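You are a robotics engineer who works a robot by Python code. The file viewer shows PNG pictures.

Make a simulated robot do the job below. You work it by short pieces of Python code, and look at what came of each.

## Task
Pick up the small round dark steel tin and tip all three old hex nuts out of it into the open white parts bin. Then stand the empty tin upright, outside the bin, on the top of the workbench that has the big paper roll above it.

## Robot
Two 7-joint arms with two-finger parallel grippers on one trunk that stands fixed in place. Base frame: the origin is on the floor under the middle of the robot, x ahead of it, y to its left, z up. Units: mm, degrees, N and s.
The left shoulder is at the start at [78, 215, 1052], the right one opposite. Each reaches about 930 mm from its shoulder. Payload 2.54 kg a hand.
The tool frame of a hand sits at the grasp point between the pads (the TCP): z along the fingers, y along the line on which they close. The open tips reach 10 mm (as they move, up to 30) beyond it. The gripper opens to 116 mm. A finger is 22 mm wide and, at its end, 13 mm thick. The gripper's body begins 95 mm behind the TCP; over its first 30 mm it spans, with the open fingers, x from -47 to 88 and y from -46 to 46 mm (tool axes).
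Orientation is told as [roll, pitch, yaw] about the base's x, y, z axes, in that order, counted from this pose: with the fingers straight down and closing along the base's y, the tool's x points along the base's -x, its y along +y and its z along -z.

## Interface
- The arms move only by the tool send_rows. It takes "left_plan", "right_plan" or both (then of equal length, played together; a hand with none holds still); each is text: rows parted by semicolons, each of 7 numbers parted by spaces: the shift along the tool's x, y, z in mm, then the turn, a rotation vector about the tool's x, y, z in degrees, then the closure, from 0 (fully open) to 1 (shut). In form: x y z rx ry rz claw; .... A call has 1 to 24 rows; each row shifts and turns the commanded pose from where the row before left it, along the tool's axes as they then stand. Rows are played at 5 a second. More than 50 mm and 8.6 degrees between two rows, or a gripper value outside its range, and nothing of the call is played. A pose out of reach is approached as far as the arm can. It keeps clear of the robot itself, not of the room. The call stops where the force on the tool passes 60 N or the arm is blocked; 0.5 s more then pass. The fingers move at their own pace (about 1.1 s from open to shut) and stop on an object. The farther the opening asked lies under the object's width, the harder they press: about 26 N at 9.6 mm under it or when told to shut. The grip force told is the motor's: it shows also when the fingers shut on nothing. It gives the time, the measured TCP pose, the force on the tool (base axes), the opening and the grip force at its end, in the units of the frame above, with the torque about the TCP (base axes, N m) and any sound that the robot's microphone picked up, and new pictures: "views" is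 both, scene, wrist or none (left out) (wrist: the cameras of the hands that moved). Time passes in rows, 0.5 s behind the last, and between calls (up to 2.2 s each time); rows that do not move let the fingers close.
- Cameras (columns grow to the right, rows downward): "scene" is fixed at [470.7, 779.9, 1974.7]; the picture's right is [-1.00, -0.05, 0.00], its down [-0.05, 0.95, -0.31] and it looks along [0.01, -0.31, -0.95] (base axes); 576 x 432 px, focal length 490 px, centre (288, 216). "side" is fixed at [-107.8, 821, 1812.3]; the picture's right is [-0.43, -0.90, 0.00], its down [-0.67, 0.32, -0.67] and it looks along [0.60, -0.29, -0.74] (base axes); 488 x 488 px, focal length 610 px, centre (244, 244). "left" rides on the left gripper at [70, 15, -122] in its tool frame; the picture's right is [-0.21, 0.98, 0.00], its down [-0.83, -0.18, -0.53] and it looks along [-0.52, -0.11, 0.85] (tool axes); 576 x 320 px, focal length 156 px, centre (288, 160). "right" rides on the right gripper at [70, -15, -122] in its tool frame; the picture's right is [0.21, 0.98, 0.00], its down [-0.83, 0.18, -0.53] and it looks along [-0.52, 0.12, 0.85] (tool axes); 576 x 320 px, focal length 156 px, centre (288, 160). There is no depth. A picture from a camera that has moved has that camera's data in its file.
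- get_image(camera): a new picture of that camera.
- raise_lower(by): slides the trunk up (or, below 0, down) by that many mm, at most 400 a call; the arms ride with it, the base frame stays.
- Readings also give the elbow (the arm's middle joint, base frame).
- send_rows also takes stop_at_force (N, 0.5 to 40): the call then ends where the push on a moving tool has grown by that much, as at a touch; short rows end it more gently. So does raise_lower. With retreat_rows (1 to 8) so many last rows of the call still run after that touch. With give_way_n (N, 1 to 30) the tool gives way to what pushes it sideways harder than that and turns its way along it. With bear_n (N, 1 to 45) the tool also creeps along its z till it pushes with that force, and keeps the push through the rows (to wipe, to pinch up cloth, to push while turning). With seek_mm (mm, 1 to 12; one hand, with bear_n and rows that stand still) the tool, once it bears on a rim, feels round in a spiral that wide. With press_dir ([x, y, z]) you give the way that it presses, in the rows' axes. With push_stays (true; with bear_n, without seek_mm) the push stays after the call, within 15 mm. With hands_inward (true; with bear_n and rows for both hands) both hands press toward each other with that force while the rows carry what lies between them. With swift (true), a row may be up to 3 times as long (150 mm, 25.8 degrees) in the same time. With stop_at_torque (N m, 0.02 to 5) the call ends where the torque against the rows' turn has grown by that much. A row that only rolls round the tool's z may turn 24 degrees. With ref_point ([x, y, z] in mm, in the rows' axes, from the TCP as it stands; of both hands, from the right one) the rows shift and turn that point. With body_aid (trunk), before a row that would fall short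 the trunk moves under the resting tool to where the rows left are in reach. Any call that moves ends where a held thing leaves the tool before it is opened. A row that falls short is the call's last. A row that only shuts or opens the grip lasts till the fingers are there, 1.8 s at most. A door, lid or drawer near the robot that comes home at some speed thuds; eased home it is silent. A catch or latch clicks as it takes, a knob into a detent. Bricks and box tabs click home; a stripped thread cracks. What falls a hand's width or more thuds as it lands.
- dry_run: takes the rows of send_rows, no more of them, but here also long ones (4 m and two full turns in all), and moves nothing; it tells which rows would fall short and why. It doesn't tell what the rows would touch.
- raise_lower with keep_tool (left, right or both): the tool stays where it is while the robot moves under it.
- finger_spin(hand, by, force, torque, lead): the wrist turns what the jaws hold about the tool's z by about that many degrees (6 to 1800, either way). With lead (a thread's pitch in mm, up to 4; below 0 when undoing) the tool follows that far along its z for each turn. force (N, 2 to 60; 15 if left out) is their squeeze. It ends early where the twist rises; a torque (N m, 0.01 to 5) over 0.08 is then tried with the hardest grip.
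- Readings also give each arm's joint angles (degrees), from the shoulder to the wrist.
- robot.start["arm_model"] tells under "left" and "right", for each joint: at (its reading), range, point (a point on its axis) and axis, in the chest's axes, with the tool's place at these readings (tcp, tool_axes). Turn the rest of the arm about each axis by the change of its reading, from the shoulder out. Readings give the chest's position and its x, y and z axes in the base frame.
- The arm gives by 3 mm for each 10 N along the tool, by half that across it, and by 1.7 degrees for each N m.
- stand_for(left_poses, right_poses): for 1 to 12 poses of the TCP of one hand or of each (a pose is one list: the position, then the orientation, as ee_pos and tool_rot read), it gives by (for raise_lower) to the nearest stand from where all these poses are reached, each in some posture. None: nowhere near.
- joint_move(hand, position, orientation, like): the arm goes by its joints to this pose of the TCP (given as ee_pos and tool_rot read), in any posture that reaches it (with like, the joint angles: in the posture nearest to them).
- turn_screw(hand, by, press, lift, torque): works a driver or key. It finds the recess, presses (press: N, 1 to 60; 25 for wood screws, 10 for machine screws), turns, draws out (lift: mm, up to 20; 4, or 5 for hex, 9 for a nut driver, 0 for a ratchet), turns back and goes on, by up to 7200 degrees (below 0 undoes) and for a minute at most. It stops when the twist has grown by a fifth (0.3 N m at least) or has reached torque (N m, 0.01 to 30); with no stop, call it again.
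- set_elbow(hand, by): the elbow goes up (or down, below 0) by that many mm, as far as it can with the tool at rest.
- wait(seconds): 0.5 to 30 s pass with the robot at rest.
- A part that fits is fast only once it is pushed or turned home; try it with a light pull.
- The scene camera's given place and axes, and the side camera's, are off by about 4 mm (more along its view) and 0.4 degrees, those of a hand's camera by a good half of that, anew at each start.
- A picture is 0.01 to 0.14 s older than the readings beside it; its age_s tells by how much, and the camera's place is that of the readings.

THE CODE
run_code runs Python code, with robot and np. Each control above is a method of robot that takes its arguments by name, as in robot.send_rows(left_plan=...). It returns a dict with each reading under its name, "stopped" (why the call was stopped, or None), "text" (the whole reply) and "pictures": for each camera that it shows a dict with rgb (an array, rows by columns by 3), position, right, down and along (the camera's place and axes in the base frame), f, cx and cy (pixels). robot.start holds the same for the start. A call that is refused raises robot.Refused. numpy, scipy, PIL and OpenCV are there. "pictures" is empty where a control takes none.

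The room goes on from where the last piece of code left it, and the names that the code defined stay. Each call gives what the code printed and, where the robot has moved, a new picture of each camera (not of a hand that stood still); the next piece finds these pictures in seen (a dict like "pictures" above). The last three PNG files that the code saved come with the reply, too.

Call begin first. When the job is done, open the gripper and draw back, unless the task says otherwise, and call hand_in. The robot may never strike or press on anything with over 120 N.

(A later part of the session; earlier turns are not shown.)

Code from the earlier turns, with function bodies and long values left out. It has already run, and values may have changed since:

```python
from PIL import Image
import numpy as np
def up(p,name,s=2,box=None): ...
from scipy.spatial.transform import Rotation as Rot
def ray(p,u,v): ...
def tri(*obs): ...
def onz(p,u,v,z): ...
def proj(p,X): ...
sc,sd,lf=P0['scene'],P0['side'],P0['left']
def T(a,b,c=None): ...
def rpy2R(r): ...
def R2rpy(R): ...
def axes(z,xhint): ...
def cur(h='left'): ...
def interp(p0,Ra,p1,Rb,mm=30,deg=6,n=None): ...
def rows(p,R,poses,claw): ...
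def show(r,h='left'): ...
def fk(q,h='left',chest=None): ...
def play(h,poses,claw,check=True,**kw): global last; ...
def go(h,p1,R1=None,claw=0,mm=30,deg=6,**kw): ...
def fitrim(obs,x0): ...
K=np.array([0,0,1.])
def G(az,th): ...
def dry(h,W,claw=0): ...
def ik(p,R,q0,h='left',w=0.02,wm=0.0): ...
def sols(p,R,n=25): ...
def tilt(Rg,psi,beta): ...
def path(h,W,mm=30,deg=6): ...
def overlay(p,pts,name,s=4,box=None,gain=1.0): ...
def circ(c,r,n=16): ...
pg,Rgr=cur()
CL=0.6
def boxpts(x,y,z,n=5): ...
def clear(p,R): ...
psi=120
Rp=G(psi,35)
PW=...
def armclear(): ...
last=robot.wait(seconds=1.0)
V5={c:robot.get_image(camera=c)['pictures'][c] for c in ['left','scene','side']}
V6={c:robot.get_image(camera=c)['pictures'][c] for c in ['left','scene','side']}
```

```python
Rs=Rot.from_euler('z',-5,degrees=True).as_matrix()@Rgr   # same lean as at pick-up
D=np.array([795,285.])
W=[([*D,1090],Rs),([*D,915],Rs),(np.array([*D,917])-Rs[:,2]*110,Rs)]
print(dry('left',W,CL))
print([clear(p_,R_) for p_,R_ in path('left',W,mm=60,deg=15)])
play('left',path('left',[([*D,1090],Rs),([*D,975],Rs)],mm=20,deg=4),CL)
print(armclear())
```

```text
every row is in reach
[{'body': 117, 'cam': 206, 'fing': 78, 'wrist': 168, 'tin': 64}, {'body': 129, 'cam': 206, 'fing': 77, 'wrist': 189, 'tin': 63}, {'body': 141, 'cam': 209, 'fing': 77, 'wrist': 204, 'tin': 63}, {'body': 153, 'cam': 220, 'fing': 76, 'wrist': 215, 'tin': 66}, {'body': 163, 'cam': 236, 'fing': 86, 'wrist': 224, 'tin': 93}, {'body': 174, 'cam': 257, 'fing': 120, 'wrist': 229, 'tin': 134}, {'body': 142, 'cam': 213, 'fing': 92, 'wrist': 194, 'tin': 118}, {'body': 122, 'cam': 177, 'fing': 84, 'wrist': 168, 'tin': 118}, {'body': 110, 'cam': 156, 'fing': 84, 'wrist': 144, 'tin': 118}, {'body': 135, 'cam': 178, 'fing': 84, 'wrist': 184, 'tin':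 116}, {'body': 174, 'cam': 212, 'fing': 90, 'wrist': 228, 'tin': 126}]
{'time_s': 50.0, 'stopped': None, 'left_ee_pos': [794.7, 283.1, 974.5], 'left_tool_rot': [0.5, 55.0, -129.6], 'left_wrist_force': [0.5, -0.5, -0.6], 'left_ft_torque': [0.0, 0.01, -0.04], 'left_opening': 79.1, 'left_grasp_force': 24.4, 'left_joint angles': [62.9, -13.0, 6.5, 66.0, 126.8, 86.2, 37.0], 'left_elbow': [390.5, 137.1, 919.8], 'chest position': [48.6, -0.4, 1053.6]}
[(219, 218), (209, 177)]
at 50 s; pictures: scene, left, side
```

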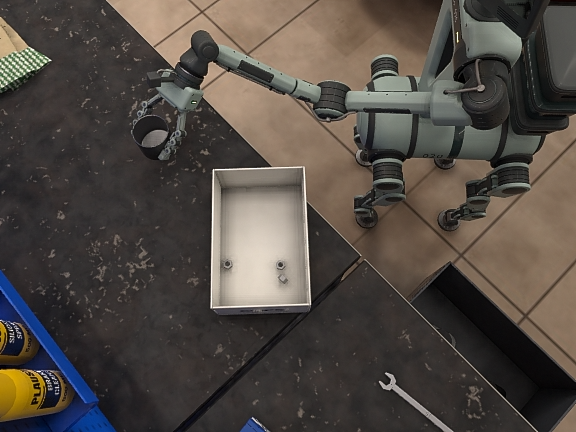

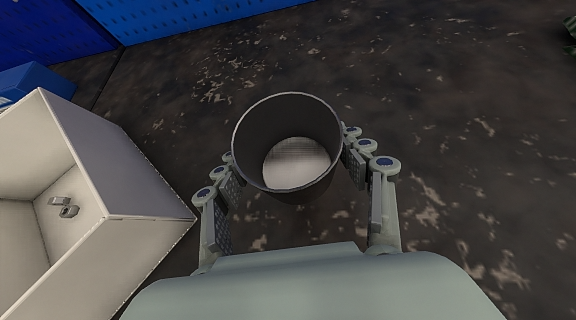

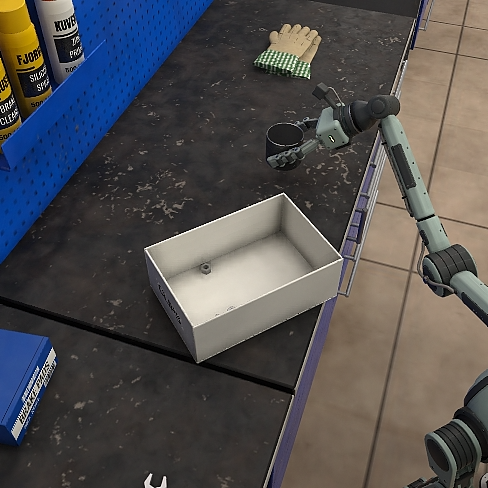

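```python
p,R=cur()
play('left',path('left',[([p[0],p[1],932],Rs)],mm=8),CL,stop_at_force=6)
p,R=cur()
play('left',path('left',[([p[0],p[1],905],R)],mm=1.3),CL,stop_at_force=3)
last=robot.wait(seconds=0.8);show(last);print(armclear())
```

```text
{'time_s': 52.1, 'stopped': None, 'left_ee_pos': [794.0, 285.7, 932.6], 'left_tool_rot': [-0.2, 54.6, -130.2], 'left_wrist_force': [-0.1, -0.1, -0.9], 'left_ft_torque': [-0.03, -0.01, -0.02], 'left_opening': 79.1, 'left_grasp_force': 24.8, 'left_joint angles': [58.6, -13.3, 6.9, 66.8, 126.2, 83.5, 38.6], 'left_elbow': [381.5, 136.3, 894.5], 'chest position': [48.6, -0.4, 1053.5]}
{'time_s': 55.7, 'stopped': "stopped in row 15 (left hand): the force on the tool changed by as much as was asked; the commanded pose now lies on the row's line, as far along as the tool got", 'left_ee_pos': [794.4, 284.1, 917.8], 'left_tool_rot': [-0.1, 54.7, -130.0], 'left_wrist_force': [-0.1, 0.2, 0.9], 'left_ft_torque': [0.07, -0.04, 0.0], 'left_opening': 79.1, 'left_grasp_force': 24.8, 'left_joint angles': [57.1, -13.5, 7.1, 66.8, 125.9, 82.1, 39.6], 'left_elbow': [372.7, 135.4, 885.3], 'chest position': [48.4, -0.4, 1053.5]}
{'time_s': 56.5, 'stopped': None, 'left_ee_pos': [793.6, 284.7, 918.5], 'left_tool_rot': [-0.2, 54.5, -130.2], 'left_wrist_force': [0.0, 0.5, -1.4], 'left_ft_torque': [0.0, 0.03, -0.01], 'left_opening': 79.1, 'left_grasp_force': 24.6, 'left_joint angles': [57.3, -13.5, 7.2, 66.7, 125.9, 82.3, 39.4], 'left_elbow': [375.7, 137.1, 885.5], 'chest position': [48.6, -0.4, 1053.5]}
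[(226, 228), (211, 148)]
at 56 s; pictures: scene, left, side
```

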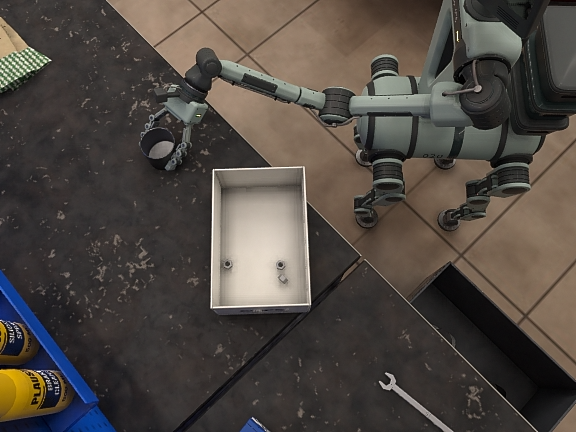

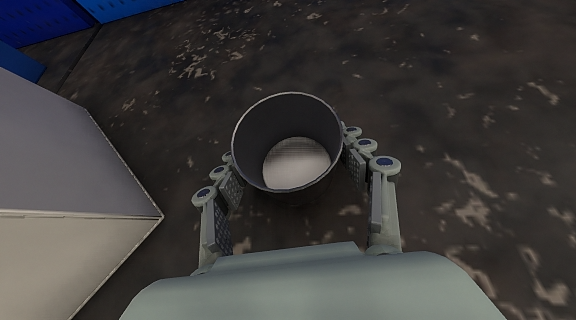

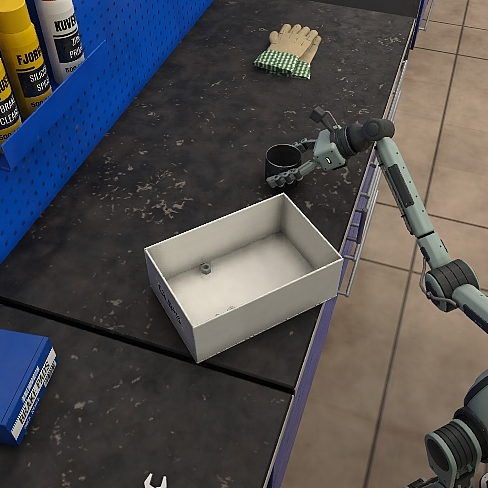

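```python
p,R=cur()
play('left',[(p-K*1.2,R),(p-K*1.2,R),(p-K*1.2,R)],CL)
last=robot.send_rows(left_plan='0 0 0 0 0 0 0.33;0 0 0 0 0 0 0.25;0 0 0 0 0 0 0.15;0 0 0 0 0 0 0;0 0 0 0 0 0 0;0 0 0 0 0 0 0');show(last)
if last['left_opening']>110:
    p,R=cur()
    play('left',path('left',[(p-R[:,2]*100+K*10,R)],mm=10),0,stop_at_force=6)
print(armclear())
```

```text
{'time_s': 57.7, 'stopped': None, 'left_ee_pos': [793.7, 284.7, 917.6], 'left_tool_rot': [0.1, 54.8, -130.0], 'left_wrist_force': [0.8, 0.3, 2.3], 'left_ft_torque': [0.06, -0.1, 0.02], 'left_opening': 79.1, 'left_grasp_force': 24.1, 'left_joint angles': [57.0, -13.5, 7.1, 66.8, 125.8, 81.9, 39.7], 'left_elbow': [376.8, 136.2, 886.1], 'chest position': [48.2, -0.5, 1053.6]}
{'time_s': 59.9, 'stopped': None, 'left_ee_pos': [793.7, 283.7, 917.0], 'left_tool_rot': [0.0, 54.8, -130.0], 'left_wrist_force': [-0.7, -0.2, 0.1], 'left_ft_torque': [0.01, -0.05, 0.01], 'left_opening': 115.8, 'left_grasp_force': 0.1, 'left_joint angles': [56.9, -13.5, 7.1, 66.8, 125.7, 81.9, 39.8], 'left_elbow': [372.9, 136.3, 882.4], 'chest position': [48.5, -0.4, 1053.5]}
{'time_s': 64.6, 'stopped': None, 'left_ee_pos': [742.5, 221.4, 984.3], 'left_tool_rot': [0.0, 54.8, -130.0], 'left_wrist_force': [0.1, 0.2, 0.1], 'left_ft_torque': [0.01, 0.03, 0.0], 'left_opening': 115.8, 'left_grasp_force': 0.0, 'left_joint angles': [57.3, -15.7, -3.6, 77.8, 127.0, 97.4, 37.3], 'left_elbow': [372.6, 121.7, 889.9], 'chest position': [48.5, -0.4, 1053.7]}
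[(243, 243), (240, 211)]
at 65 s; pictures: scene, left, side
```

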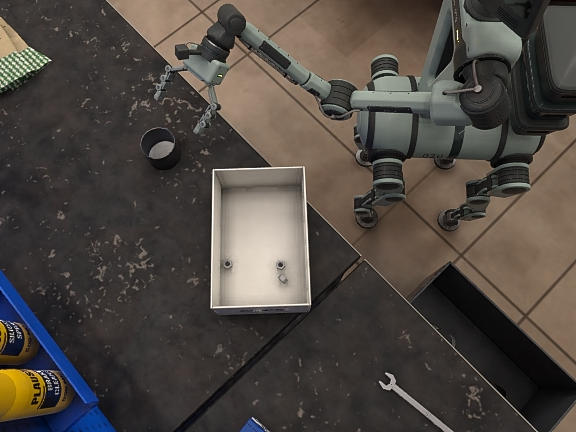

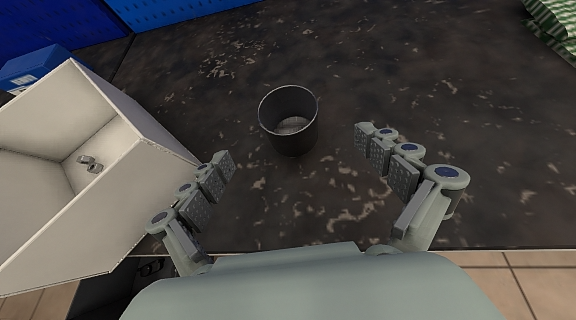

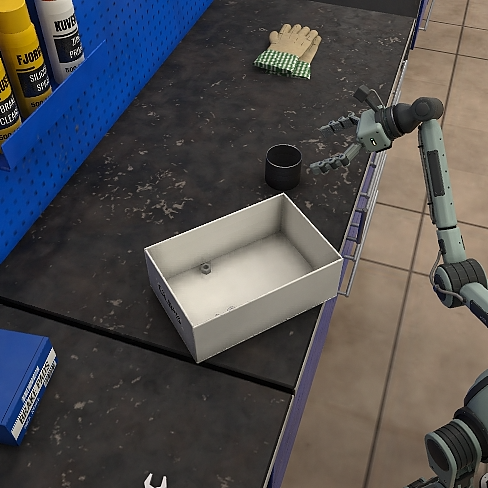

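```python
p,R=cur()
play('left',path('left',[(p+[0,0,110],R)],mm=20),0)
last=robot.wait(seconds=1.5)
F={c:robot.get_image(camera=c)['pictures'][c] for c in ['left','scene','side','right']}
overlay(F['scene'],[],'a.png',5,(115,105,335,330),1.3)
Image.fromarray(((F['scene']['rgb'].astype(int)+sc['rgb'])//2).astype(np.uint8)).resize((1152,864),Image.LANCZOS).save('b.png')
Image.fromarray(F['right']['rgb']).rotate(180).resize((1440,800),Image.LANCZOS).save('c.png')
```

```text
{'time_s': 66.3, 'stopped': None, 'left_ee_pos': [741.3, 221.8, 1093.6], 'left_tool_rot': [0.0, 54.7, -130.1], 'left_wrist_force': [0.1, 0.2, 0.1], 'left_ft_torque': [0.02, -0.02, -0.01], 'left_opening': 115.8, 'left_grasp_force': 0.0, 'left_joint angles': [72.3, -15.6, -2.2, 70.7, 127.6, 103.7, 32.7], 'left_elbow': [403.0, 119.7, 966.5], 'chest position': [48.4, -0.5, 1051.5]}
at 68 s; pictures: scene, left, side, a.png, b.png, c.png
```

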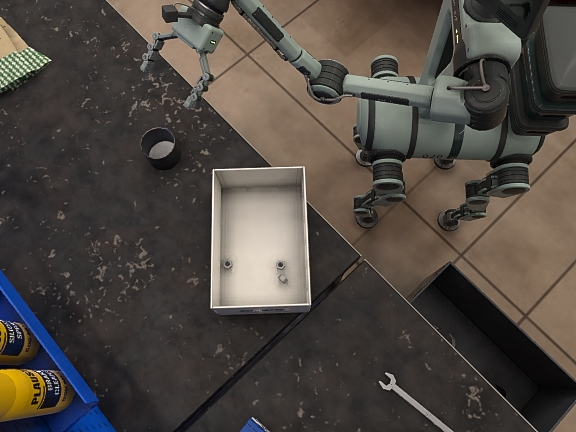

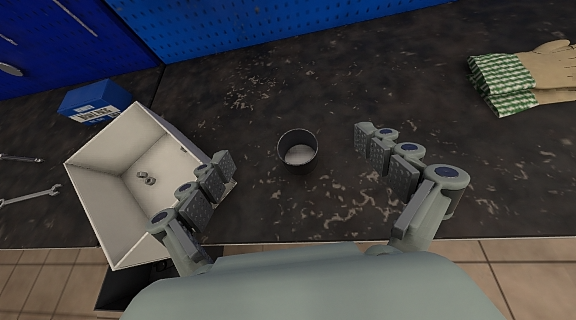

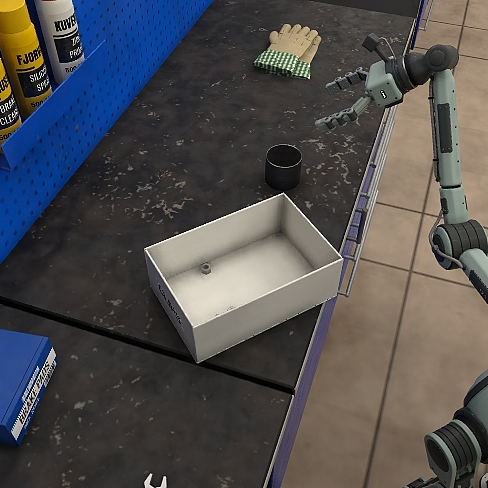

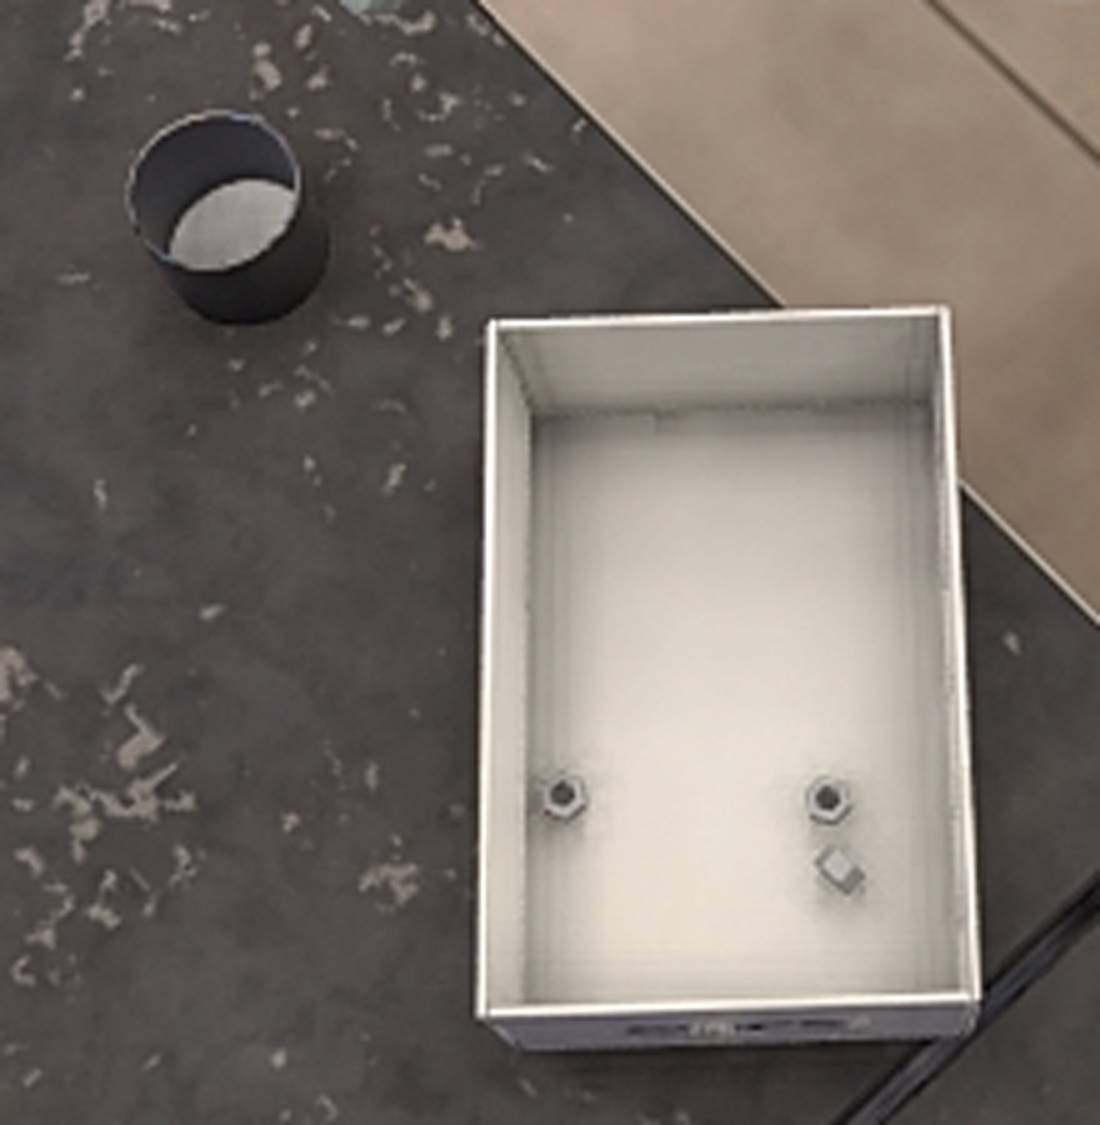

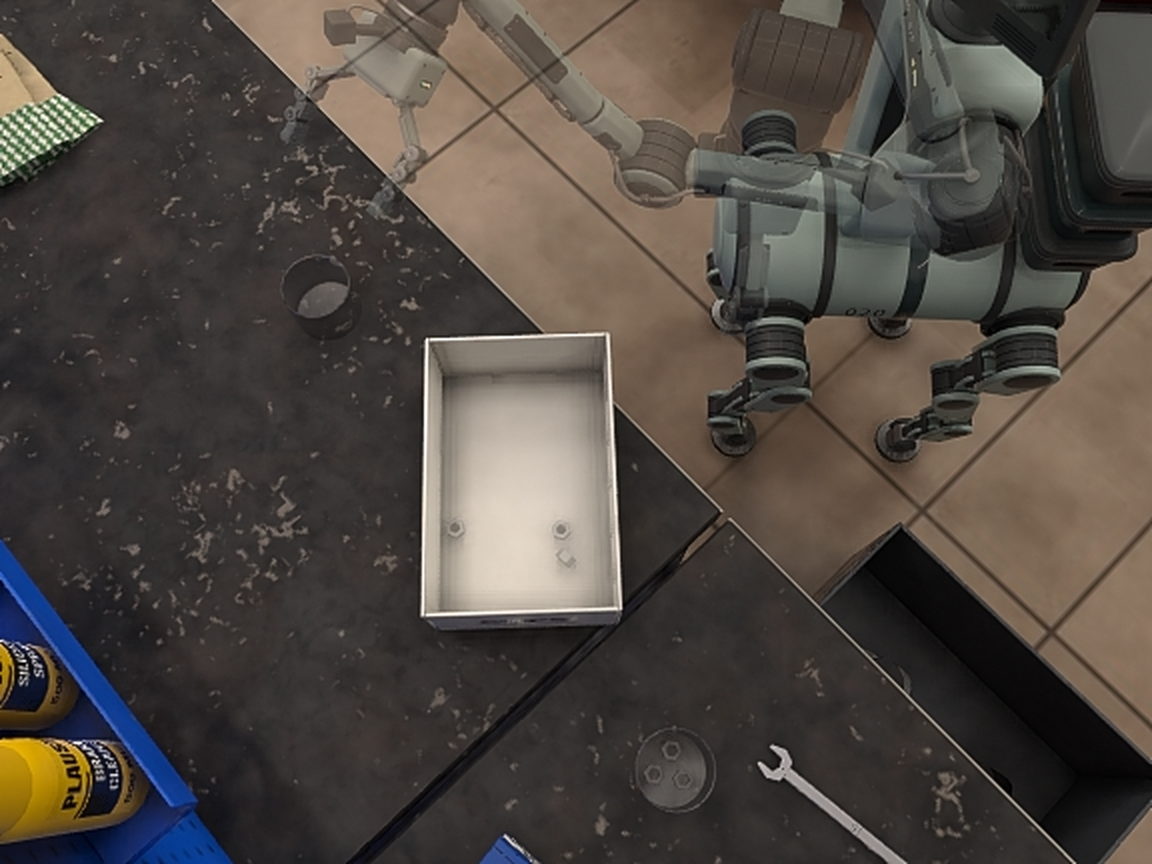

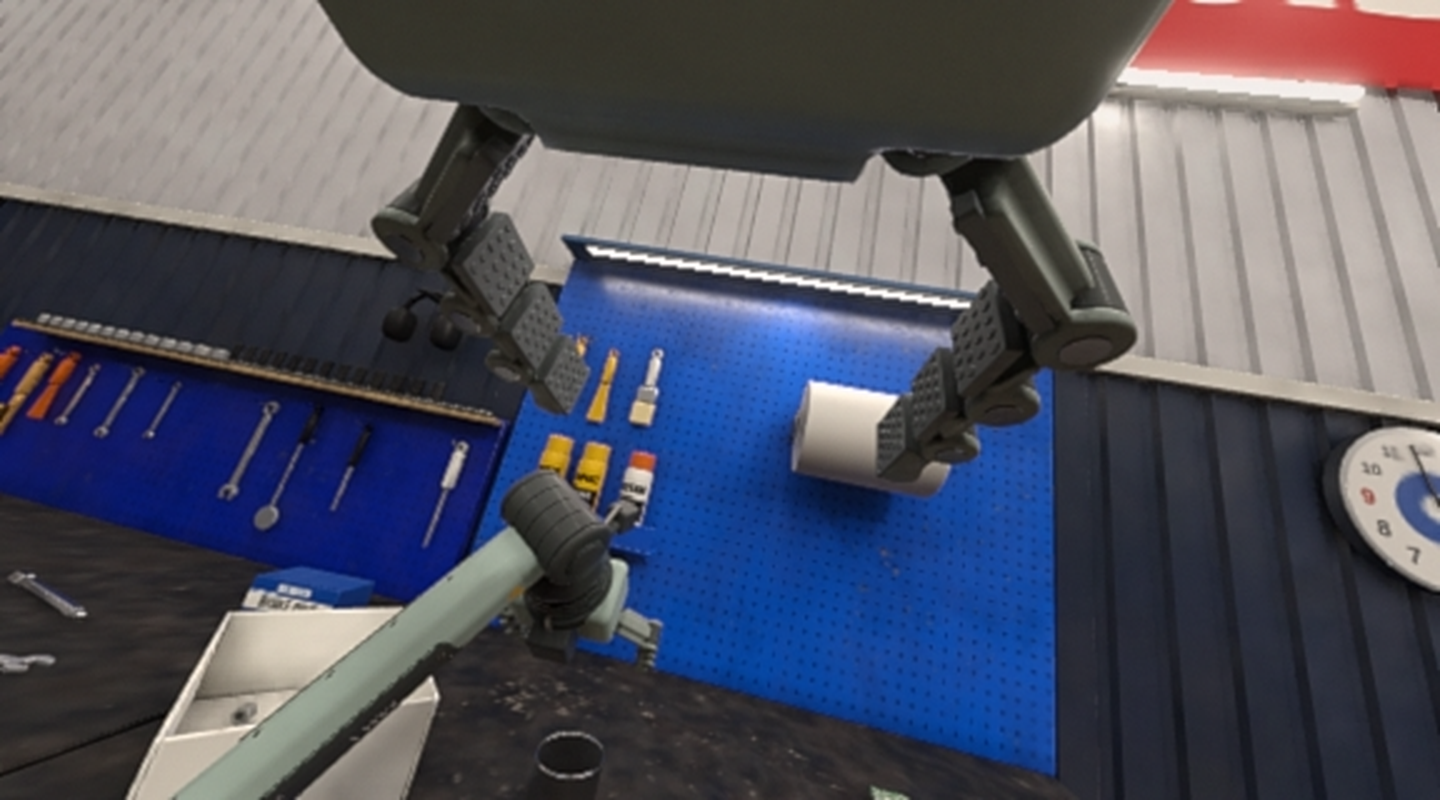

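Request:
hand_in()

```text
Handed in.
```

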